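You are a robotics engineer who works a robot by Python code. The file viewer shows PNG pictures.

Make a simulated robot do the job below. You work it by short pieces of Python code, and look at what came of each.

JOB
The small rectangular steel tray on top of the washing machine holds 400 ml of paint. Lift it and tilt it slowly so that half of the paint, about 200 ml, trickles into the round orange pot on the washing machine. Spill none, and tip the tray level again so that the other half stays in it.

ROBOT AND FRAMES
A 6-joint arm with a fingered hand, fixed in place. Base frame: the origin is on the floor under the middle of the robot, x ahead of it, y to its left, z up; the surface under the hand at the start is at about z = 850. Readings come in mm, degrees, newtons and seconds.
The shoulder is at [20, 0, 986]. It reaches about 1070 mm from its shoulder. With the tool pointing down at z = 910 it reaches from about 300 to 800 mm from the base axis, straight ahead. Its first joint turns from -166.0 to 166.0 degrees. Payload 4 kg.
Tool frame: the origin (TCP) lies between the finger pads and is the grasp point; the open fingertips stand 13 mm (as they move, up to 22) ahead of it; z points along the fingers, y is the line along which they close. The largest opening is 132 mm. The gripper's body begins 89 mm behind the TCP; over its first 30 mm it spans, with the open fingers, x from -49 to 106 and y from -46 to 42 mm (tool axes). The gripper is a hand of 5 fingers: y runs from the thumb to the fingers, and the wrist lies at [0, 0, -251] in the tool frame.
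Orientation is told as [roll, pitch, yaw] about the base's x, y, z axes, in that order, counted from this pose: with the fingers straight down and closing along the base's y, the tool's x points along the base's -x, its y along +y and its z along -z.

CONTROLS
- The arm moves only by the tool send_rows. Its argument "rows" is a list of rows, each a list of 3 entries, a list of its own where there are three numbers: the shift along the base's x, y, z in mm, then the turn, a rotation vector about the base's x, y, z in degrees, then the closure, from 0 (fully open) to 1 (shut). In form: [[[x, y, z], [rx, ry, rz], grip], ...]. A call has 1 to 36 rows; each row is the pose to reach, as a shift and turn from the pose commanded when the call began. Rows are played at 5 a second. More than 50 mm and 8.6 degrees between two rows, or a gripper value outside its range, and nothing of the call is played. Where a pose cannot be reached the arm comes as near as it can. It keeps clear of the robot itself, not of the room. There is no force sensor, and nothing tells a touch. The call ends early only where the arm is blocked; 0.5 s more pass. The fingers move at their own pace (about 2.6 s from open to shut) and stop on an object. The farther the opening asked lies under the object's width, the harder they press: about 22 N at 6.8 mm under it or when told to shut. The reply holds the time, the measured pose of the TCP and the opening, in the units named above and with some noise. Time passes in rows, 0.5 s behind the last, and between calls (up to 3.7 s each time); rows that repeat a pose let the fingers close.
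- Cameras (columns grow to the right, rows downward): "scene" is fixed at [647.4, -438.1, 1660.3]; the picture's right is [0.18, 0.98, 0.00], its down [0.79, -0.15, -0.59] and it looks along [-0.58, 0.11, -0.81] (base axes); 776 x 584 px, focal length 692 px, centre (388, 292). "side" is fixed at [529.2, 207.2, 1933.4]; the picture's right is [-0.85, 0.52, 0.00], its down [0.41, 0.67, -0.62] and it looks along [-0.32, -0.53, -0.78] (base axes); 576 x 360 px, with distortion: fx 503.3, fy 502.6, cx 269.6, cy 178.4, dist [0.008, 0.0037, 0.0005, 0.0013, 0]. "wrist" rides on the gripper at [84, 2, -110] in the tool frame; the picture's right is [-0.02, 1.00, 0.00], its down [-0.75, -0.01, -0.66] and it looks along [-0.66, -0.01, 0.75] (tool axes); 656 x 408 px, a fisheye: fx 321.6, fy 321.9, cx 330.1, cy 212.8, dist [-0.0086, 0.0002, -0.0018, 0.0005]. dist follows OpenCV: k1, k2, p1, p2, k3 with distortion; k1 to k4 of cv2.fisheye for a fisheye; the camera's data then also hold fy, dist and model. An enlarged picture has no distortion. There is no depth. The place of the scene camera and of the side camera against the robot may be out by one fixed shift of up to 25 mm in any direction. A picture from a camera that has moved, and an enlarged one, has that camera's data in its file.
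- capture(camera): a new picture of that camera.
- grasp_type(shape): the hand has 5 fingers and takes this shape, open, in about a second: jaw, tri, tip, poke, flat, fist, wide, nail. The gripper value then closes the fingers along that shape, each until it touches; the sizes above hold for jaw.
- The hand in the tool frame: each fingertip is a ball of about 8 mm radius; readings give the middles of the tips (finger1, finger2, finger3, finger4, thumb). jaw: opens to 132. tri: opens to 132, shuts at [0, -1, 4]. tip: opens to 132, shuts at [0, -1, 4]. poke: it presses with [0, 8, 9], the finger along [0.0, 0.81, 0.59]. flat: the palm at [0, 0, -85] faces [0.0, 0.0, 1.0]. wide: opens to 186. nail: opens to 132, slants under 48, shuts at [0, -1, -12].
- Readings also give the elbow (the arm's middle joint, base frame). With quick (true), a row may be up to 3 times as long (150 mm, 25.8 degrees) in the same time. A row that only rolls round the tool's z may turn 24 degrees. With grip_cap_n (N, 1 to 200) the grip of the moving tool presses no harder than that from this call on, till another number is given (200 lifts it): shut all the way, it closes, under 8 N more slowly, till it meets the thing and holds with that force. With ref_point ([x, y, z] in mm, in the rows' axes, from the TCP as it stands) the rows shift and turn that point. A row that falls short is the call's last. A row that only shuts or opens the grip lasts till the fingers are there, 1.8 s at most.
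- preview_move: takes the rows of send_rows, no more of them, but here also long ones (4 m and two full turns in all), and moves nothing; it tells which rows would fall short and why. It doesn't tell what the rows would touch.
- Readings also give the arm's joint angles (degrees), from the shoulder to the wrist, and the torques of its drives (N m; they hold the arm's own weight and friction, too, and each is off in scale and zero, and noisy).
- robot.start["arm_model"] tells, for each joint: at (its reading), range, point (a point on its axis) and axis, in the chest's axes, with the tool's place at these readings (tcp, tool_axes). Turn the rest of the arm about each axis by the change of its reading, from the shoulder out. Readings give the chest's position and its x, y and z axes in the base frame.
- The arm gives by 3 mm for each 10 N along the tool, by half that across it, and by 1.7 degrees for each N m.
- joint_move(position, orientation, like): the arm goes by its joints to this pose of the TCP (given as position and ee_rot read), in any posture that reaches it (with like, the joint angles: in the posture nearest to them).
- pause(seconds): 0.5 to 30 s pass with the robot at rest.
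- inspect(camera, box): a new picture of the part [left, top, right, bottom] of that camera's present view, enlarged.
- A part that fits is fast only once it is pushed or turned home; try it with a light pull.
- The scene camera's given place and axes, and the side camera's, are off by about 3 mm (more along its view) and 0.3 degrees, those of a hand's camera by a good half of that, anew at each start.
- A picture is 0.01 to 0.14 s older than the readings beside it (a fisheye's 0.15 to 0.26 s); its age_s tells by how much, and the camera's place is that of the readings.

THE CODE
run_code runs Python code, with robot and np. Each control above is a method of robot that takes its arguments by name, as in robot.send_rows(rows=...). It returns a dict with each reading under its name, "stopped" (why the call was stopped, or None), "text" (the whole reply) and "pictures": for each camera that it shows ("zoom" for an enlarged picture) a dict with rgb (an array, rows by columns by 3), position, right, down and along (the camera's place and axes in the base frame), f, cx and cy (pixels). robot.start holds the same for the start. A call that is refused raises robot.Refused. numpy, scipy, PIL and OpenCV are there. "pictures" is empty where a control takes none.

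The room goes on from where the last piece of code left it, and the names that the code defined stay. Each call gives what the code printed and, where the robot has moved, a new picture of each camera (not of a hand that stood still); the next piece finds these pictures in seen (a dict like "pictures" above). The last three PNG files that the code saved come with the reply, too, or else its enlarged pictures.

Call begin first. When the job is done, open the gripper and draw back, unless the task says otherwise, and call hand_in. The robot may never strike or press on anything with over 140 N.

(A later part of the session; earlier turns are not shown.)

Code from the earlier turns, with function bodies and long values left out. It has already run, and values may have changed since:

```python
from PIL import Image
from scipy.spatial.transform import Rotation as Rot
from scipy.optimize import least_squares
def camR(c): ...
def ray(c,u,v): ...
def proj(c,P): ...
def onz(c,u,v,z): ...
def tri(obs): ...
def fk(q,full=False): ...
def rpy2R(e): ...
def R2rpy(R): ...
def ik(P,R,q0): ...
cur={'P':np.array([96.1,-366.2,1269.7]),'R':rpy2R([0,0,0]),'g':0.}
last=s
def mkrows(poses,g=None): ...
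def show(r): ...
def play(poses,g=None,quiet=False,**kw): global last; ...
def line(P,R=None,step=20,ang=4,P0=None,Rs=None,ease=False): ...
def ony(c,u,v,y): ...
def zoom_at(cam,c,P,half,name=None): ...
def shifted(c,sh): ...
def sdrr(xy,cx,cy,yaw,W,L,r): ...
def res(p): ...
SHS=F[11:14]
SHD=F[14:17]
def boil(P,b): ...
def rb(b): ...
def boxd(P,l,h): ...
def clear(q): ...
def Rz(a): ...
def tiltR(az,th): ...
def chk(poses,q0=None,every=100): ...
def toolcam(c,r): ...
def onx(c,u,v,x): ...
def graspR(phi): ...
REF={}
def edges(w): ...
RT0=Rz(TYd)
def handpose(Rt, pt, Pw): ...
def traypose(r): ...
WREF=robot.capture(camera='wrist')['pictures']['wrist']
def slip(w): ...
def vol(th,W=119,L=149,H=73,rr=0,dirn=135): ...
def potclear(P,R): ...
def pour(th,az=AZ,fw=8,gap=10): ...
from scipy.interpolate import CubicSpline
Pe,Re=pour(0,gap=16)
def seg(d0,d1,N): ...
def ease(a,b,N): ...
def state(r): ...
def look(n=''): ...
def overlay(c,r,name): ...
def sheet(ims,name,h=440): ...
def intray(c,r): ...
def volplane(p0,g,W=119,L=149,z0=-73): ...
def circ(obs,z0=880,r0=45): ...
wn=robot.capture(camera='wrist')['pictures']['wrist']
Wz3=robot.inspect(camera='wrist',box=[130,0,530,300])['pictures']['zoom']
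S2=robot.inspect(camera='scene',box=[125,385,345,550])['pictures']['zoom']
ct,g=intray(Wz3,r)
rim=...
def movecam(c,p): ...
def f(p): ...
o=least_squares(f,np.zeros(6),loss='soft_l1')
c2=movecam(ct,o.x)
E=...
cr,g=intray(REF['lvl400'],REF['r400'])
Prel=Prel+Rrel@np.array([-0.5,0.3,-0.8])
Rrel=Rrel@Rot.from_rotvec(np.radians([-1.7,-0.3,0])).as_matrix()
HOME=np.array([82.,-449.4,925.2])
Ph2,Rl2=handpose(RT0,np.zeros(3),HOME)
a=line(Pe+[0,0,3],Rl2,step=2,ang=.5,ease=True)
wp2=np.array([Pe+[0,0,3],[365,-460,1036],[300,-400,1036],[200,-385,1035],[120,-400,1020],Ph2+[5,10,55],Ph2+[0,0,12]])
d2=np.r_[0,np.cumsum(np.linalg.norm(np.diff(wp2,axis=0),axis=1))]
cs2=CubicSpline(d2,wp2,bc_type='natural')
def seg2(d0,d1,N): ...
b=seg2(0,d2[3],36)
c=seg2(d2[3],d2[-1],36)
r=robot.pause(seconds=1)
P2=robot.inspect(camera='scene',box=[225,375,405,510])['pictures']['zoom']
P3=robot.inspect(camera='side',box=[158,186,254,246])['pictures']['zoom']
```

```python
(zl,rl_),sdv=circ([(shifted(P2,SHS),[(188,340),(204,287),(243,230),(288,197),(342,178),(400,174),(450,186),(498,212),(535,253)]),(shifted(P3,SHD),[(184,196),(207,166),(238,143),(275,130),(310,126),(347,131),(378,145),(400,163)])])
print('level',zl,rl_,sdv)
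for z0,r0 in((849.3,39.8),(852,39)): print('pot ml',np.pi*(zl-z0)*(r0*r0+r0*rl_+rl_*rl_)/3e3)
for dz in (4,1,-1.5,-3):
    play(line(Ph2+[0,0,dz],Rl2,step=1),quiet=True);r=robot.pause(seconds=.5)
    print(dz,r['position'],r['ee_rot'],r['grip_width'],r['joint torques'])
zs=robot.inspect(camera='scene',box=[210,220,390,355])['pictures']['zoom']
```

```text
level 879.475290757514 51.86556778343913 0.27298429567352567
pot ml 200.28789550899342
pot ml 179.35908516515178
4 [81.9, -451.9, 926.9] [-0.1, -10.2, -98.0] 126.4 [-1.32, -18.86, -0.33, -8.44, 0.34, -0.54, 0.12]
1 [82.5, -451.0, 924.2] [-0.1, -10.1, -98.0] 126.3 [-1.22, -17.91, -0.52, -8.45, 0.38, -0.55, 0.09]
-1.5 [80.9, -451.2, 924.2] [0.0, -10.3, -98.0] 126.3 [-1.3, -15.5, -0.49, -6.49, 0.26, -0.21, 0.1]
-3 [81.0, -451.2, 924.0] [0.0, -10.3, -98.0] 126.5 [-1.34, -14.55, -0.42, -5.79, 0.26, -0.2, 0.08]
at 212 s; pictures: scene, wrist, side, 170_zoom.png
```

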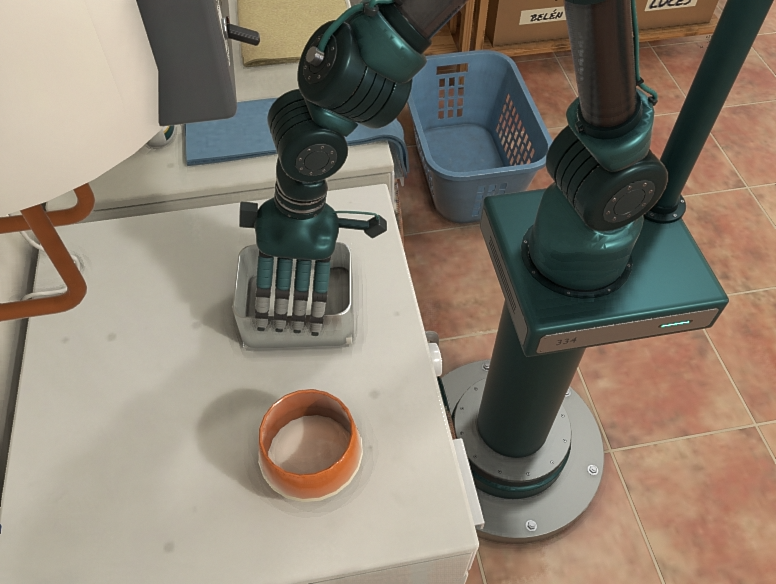

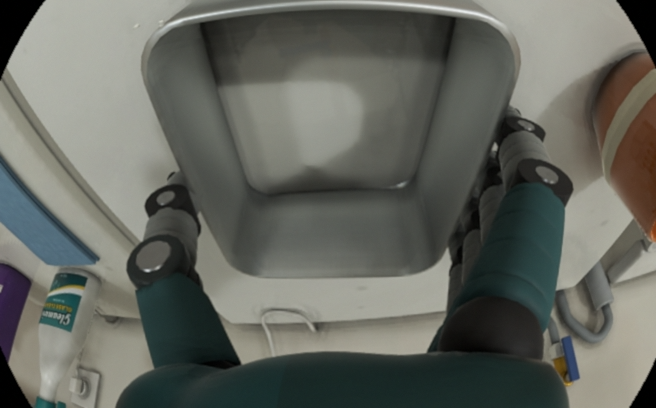

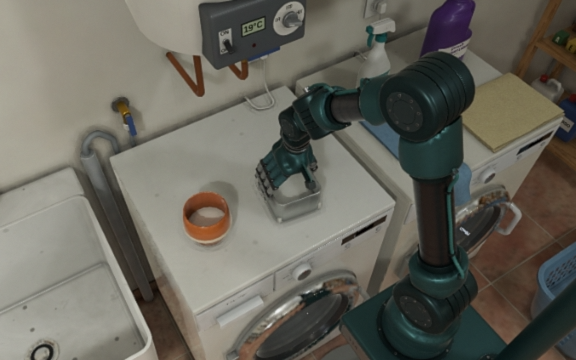

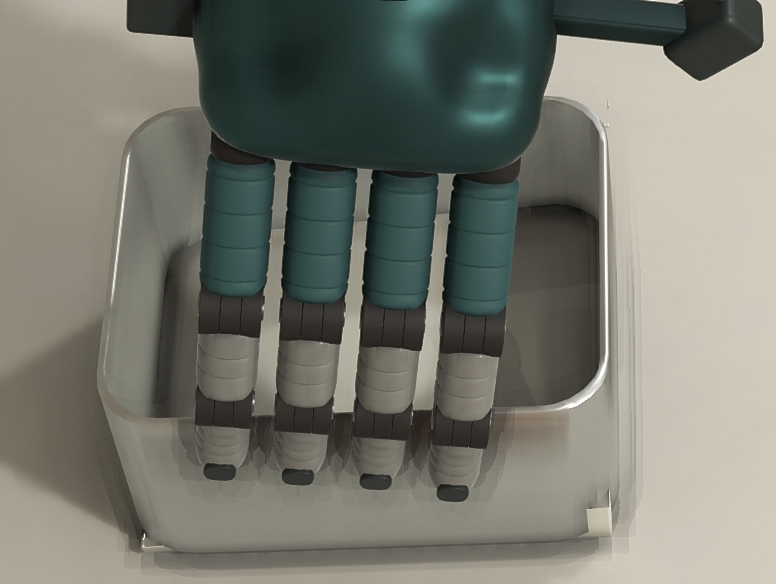

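```python
play(line(Ph2+[0,0,-1],Rl2,step=1),quiet=True)
gs=[0.45,0.38,0.34,0.31,0.28,0.25,0.22,0.19,0.16,0.13,0.1,0.08,0.08,0.08]
r=play([(cur['P'],cur['R'])]*len(gs),g=gs);print(r['fingertips'])
assert r['grip_width']>160
a=line(Ph2+[0,5,65],Rl2,step=10,ease=True);b=line([70,-400,1030],Rl2,P0=a[-1][0],Rs=Rl2,step=12,ease=True)
chk(a+b);play(a+b);r=robot.pause(seconds=3)
wv=robot.capture(camera='wrist')['pictures']['wrist']
E1=robot.inspect(camera='scene',box=[210,220,390,355])['pictures']['zoom']
E2=zoom_at('wrist',wv,np.array([82,-449,880.]),110)
E3=robot.inspect(camera='scene',box=[130,300,480,563])['pictures']['zoom']
```

```text
t 217.7 pos [80.6, -452.0, 922.1] rot [-0.5, -10.1, -98.0] w 172.0 q [79.5, 14.4, 0.0, 125.4, 4.2, 30.6, -73.9] stopped None
[[36.1, 92.8, -6.9], [11.7, 94.0, -7.3], [-11.8, 93.7, -7.9], [-35.8, 92.6, -7.1], [-0.1, -96.2, -9.8]]
0 [  80.9 -451.1  923.5] [ 79.6  14.2   0.  125.4   4.1  30.7 -73.9] err 0.0 clear 120
19 [  70. -400. 1030.] [ 79.6   0.    0.  123.4   5.1  46.8 -75.5] err 0.0 clear 110
min clear 97
t 222.2 pos [70.0, -399.6, 1029.5] rot [-0.5, -10.1, -97.9] w 172.1 q [79.4, 0.0, 0.0, 123.3, 5.3, 47.0, -75.6] stopped None
at 225 s; pictures: scene, wrist, side, 177_zoom.png, 178_zoom.png, 179_zoom.png
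```

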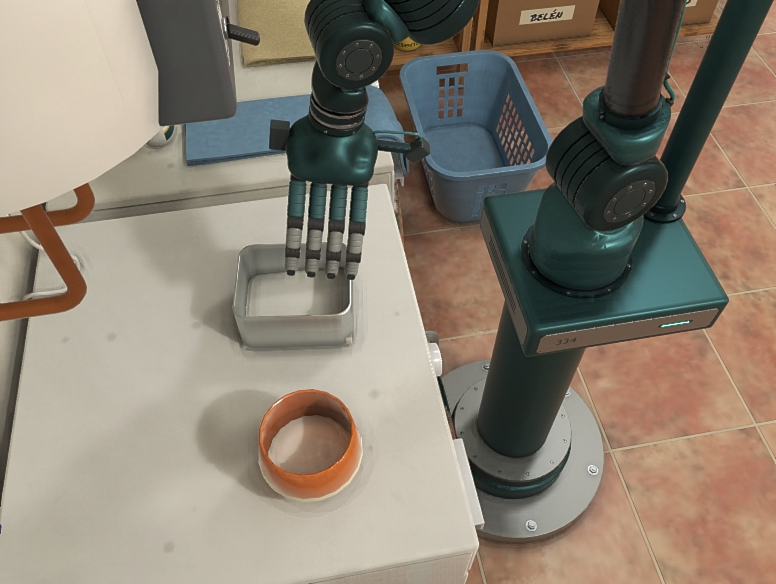

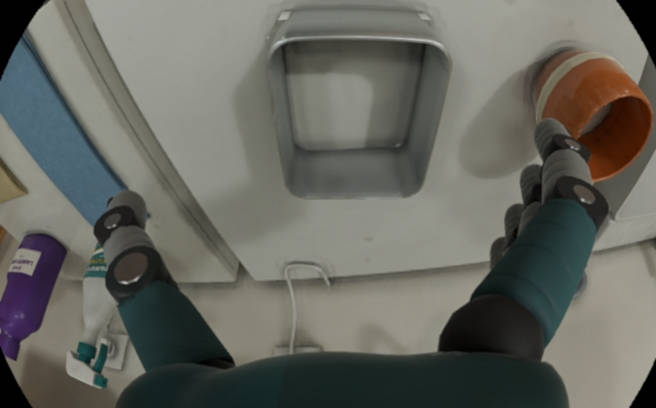

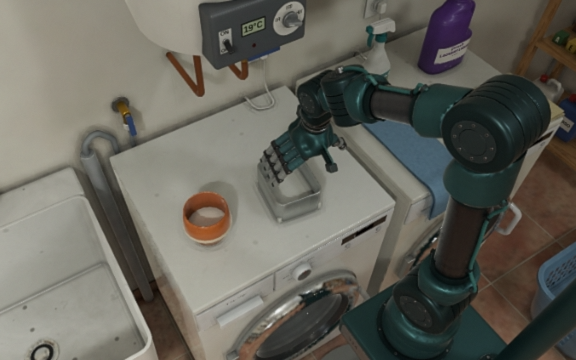

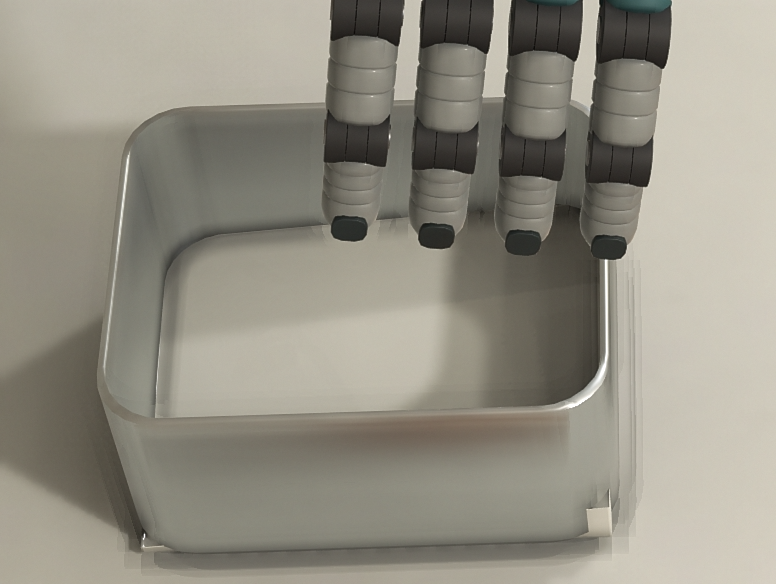

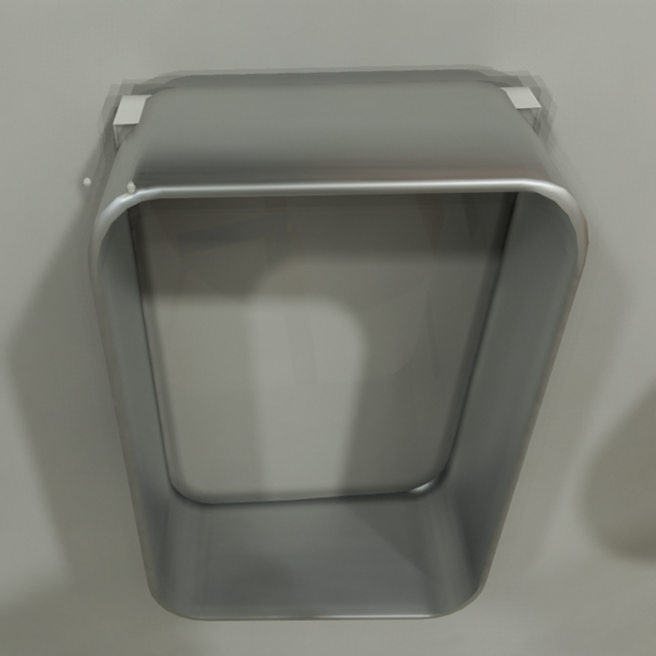

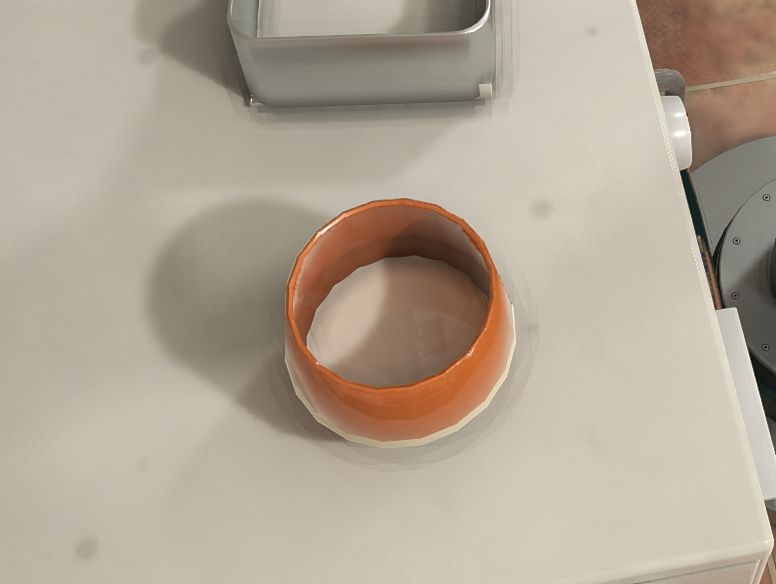

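```python
a=line([40,-310,1110],Rl2,step=15,ease=True);chk(a);play(a);r=robot.pause(seconds=2)
E1=robot.inspect(camera='scene',box=[210,220,390,355])['pictures']['zoom']
E4=robot.inspect(camera='side',box=[130,0,400,270])['pictures']['zoom']
```

```text
0 [  69.6 -398.7 1031.2] [ 79.6  -0.2   0.  123.5   5.2  47.  -75.6] err 0.0 clear 111
12 [  40. -310. 1110.] [ 82.1 -15.6   0.  124.5   6.5  61.2 -79.8] err 0.0 clear 160
min clear 111
time: 227.6
position: [45.2, -323.7, 1096.4]
ee_rot: [-0.4, -10.2, -98.0]
grip_width: 172.1
shape: wide
fingertips: [[36.1, 92.8, -6.9], [11.7, 94.0, -7.3], [-11.8, 93.7, -7.9], [-35.8, 92.6, -7.1], [-0.1, -96.2, -9.8]]
joint angles: [81.4, -13.2, 0.0, 124.7, 6.3, 58.7, -79.1]
joint torques: [-0.92, -5.43, -0.37, -9.54, 0.3, -0.32, 0.09]
elbow: [11.0, 64.6, 1439.3]
out of reach, approached as far as the arm can: row 10 (row 10: the arm would meet the robot's body; short by 4.0 mm and 0.0 degrees)
joints allow a turn about the tool's z of: [250.0, -90.0]
chest position: [0.6, 0.0, 985.3]
chest axes: [[1.0, 0.0, 0.0], [0.0, 1.0, 0.0], [0.0, 0.0, 1.0]]
Traceback (most recent call last):
  File "code36", line 2, in <module>
    a=line([40,-310,1110],Rl2,step=15,ease=True);chk(a);play(a);r=robot.pause(seconds=2)
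                                                        ~~~~^^^
  File "code5", line 43, in play
    print(last['text']);raise RuntimeError('off by %.1f'%e)
                        ^^^^^^^^^^^^^^^^^^^^^^^^^^^^^^^^^^^
RuntimeError: off by 20.0
at 228 s; pictures: scene, wrist, side
```

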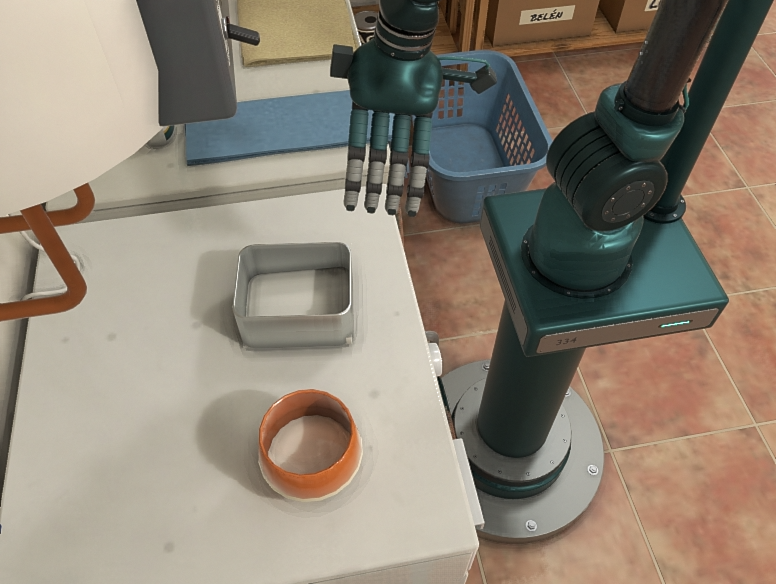

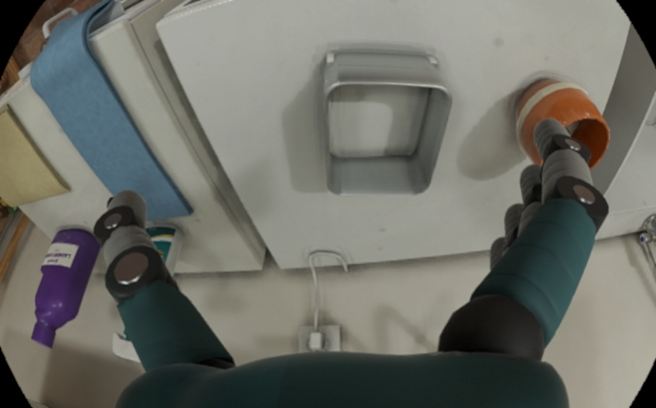

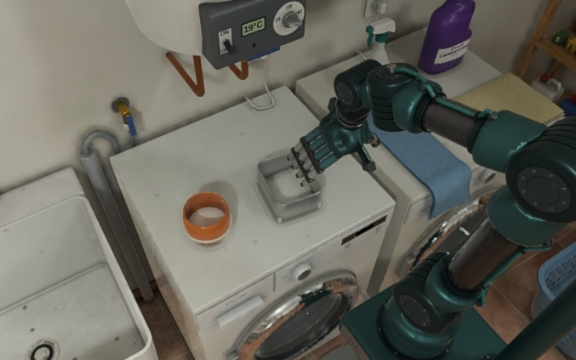

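```python
cur['P']=np.array(last['position']);cur['R']=rpy2R(last['ee_rot'])
rows=[[[0,-5.*i,0],[0,0,0],0.08] for i in range(1,6)]
r=robot.send_rows(rows=rows);show(r);r=robot.pause(seconds=1)
E1=robot.inspect(camera='scene',box=[210,220,390,355])['pictures']['zoom']
E4=robot.inspect(camera='side',box=[130,0,400,170])['pictures']['zoom']
```

```text
t 228.9 pos [44.3, -348.7, 1096.1] rot [-0.5, -10.1, -97.9] w 172.1 q [82.2, -9.9, 0.0, 121.9, 6.0, 58.3, -79.6] stopped None
at 230 s; pictures: scene, wrist, side, 185_zoom.png, 186_zoom.png
```

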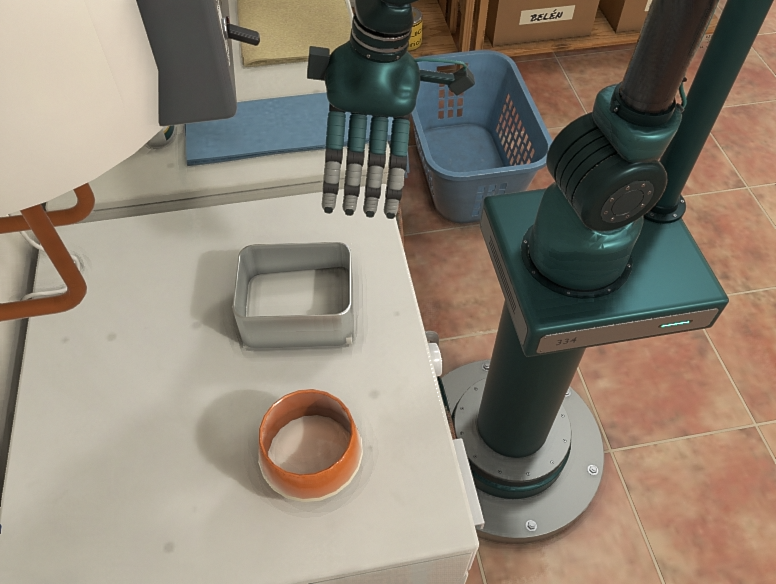

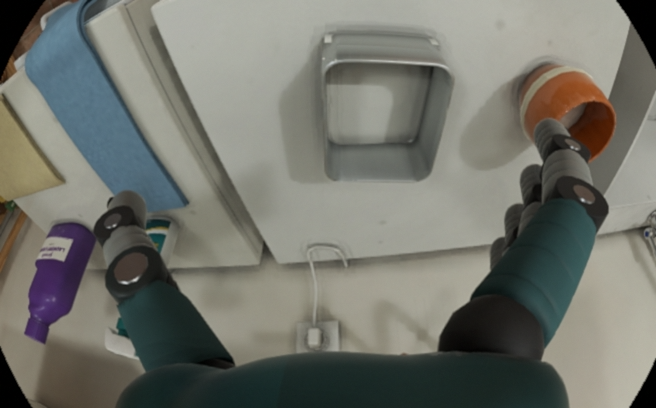

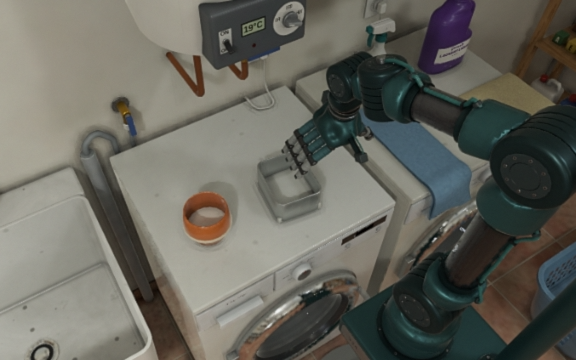

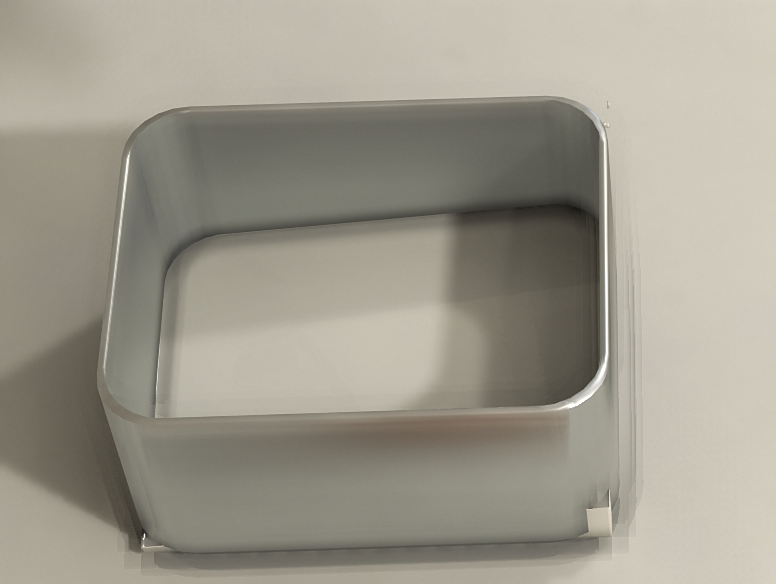

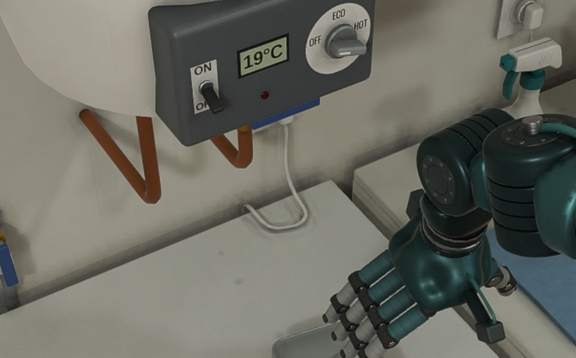

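Request:
hand_in()

```text
Handed in.
```

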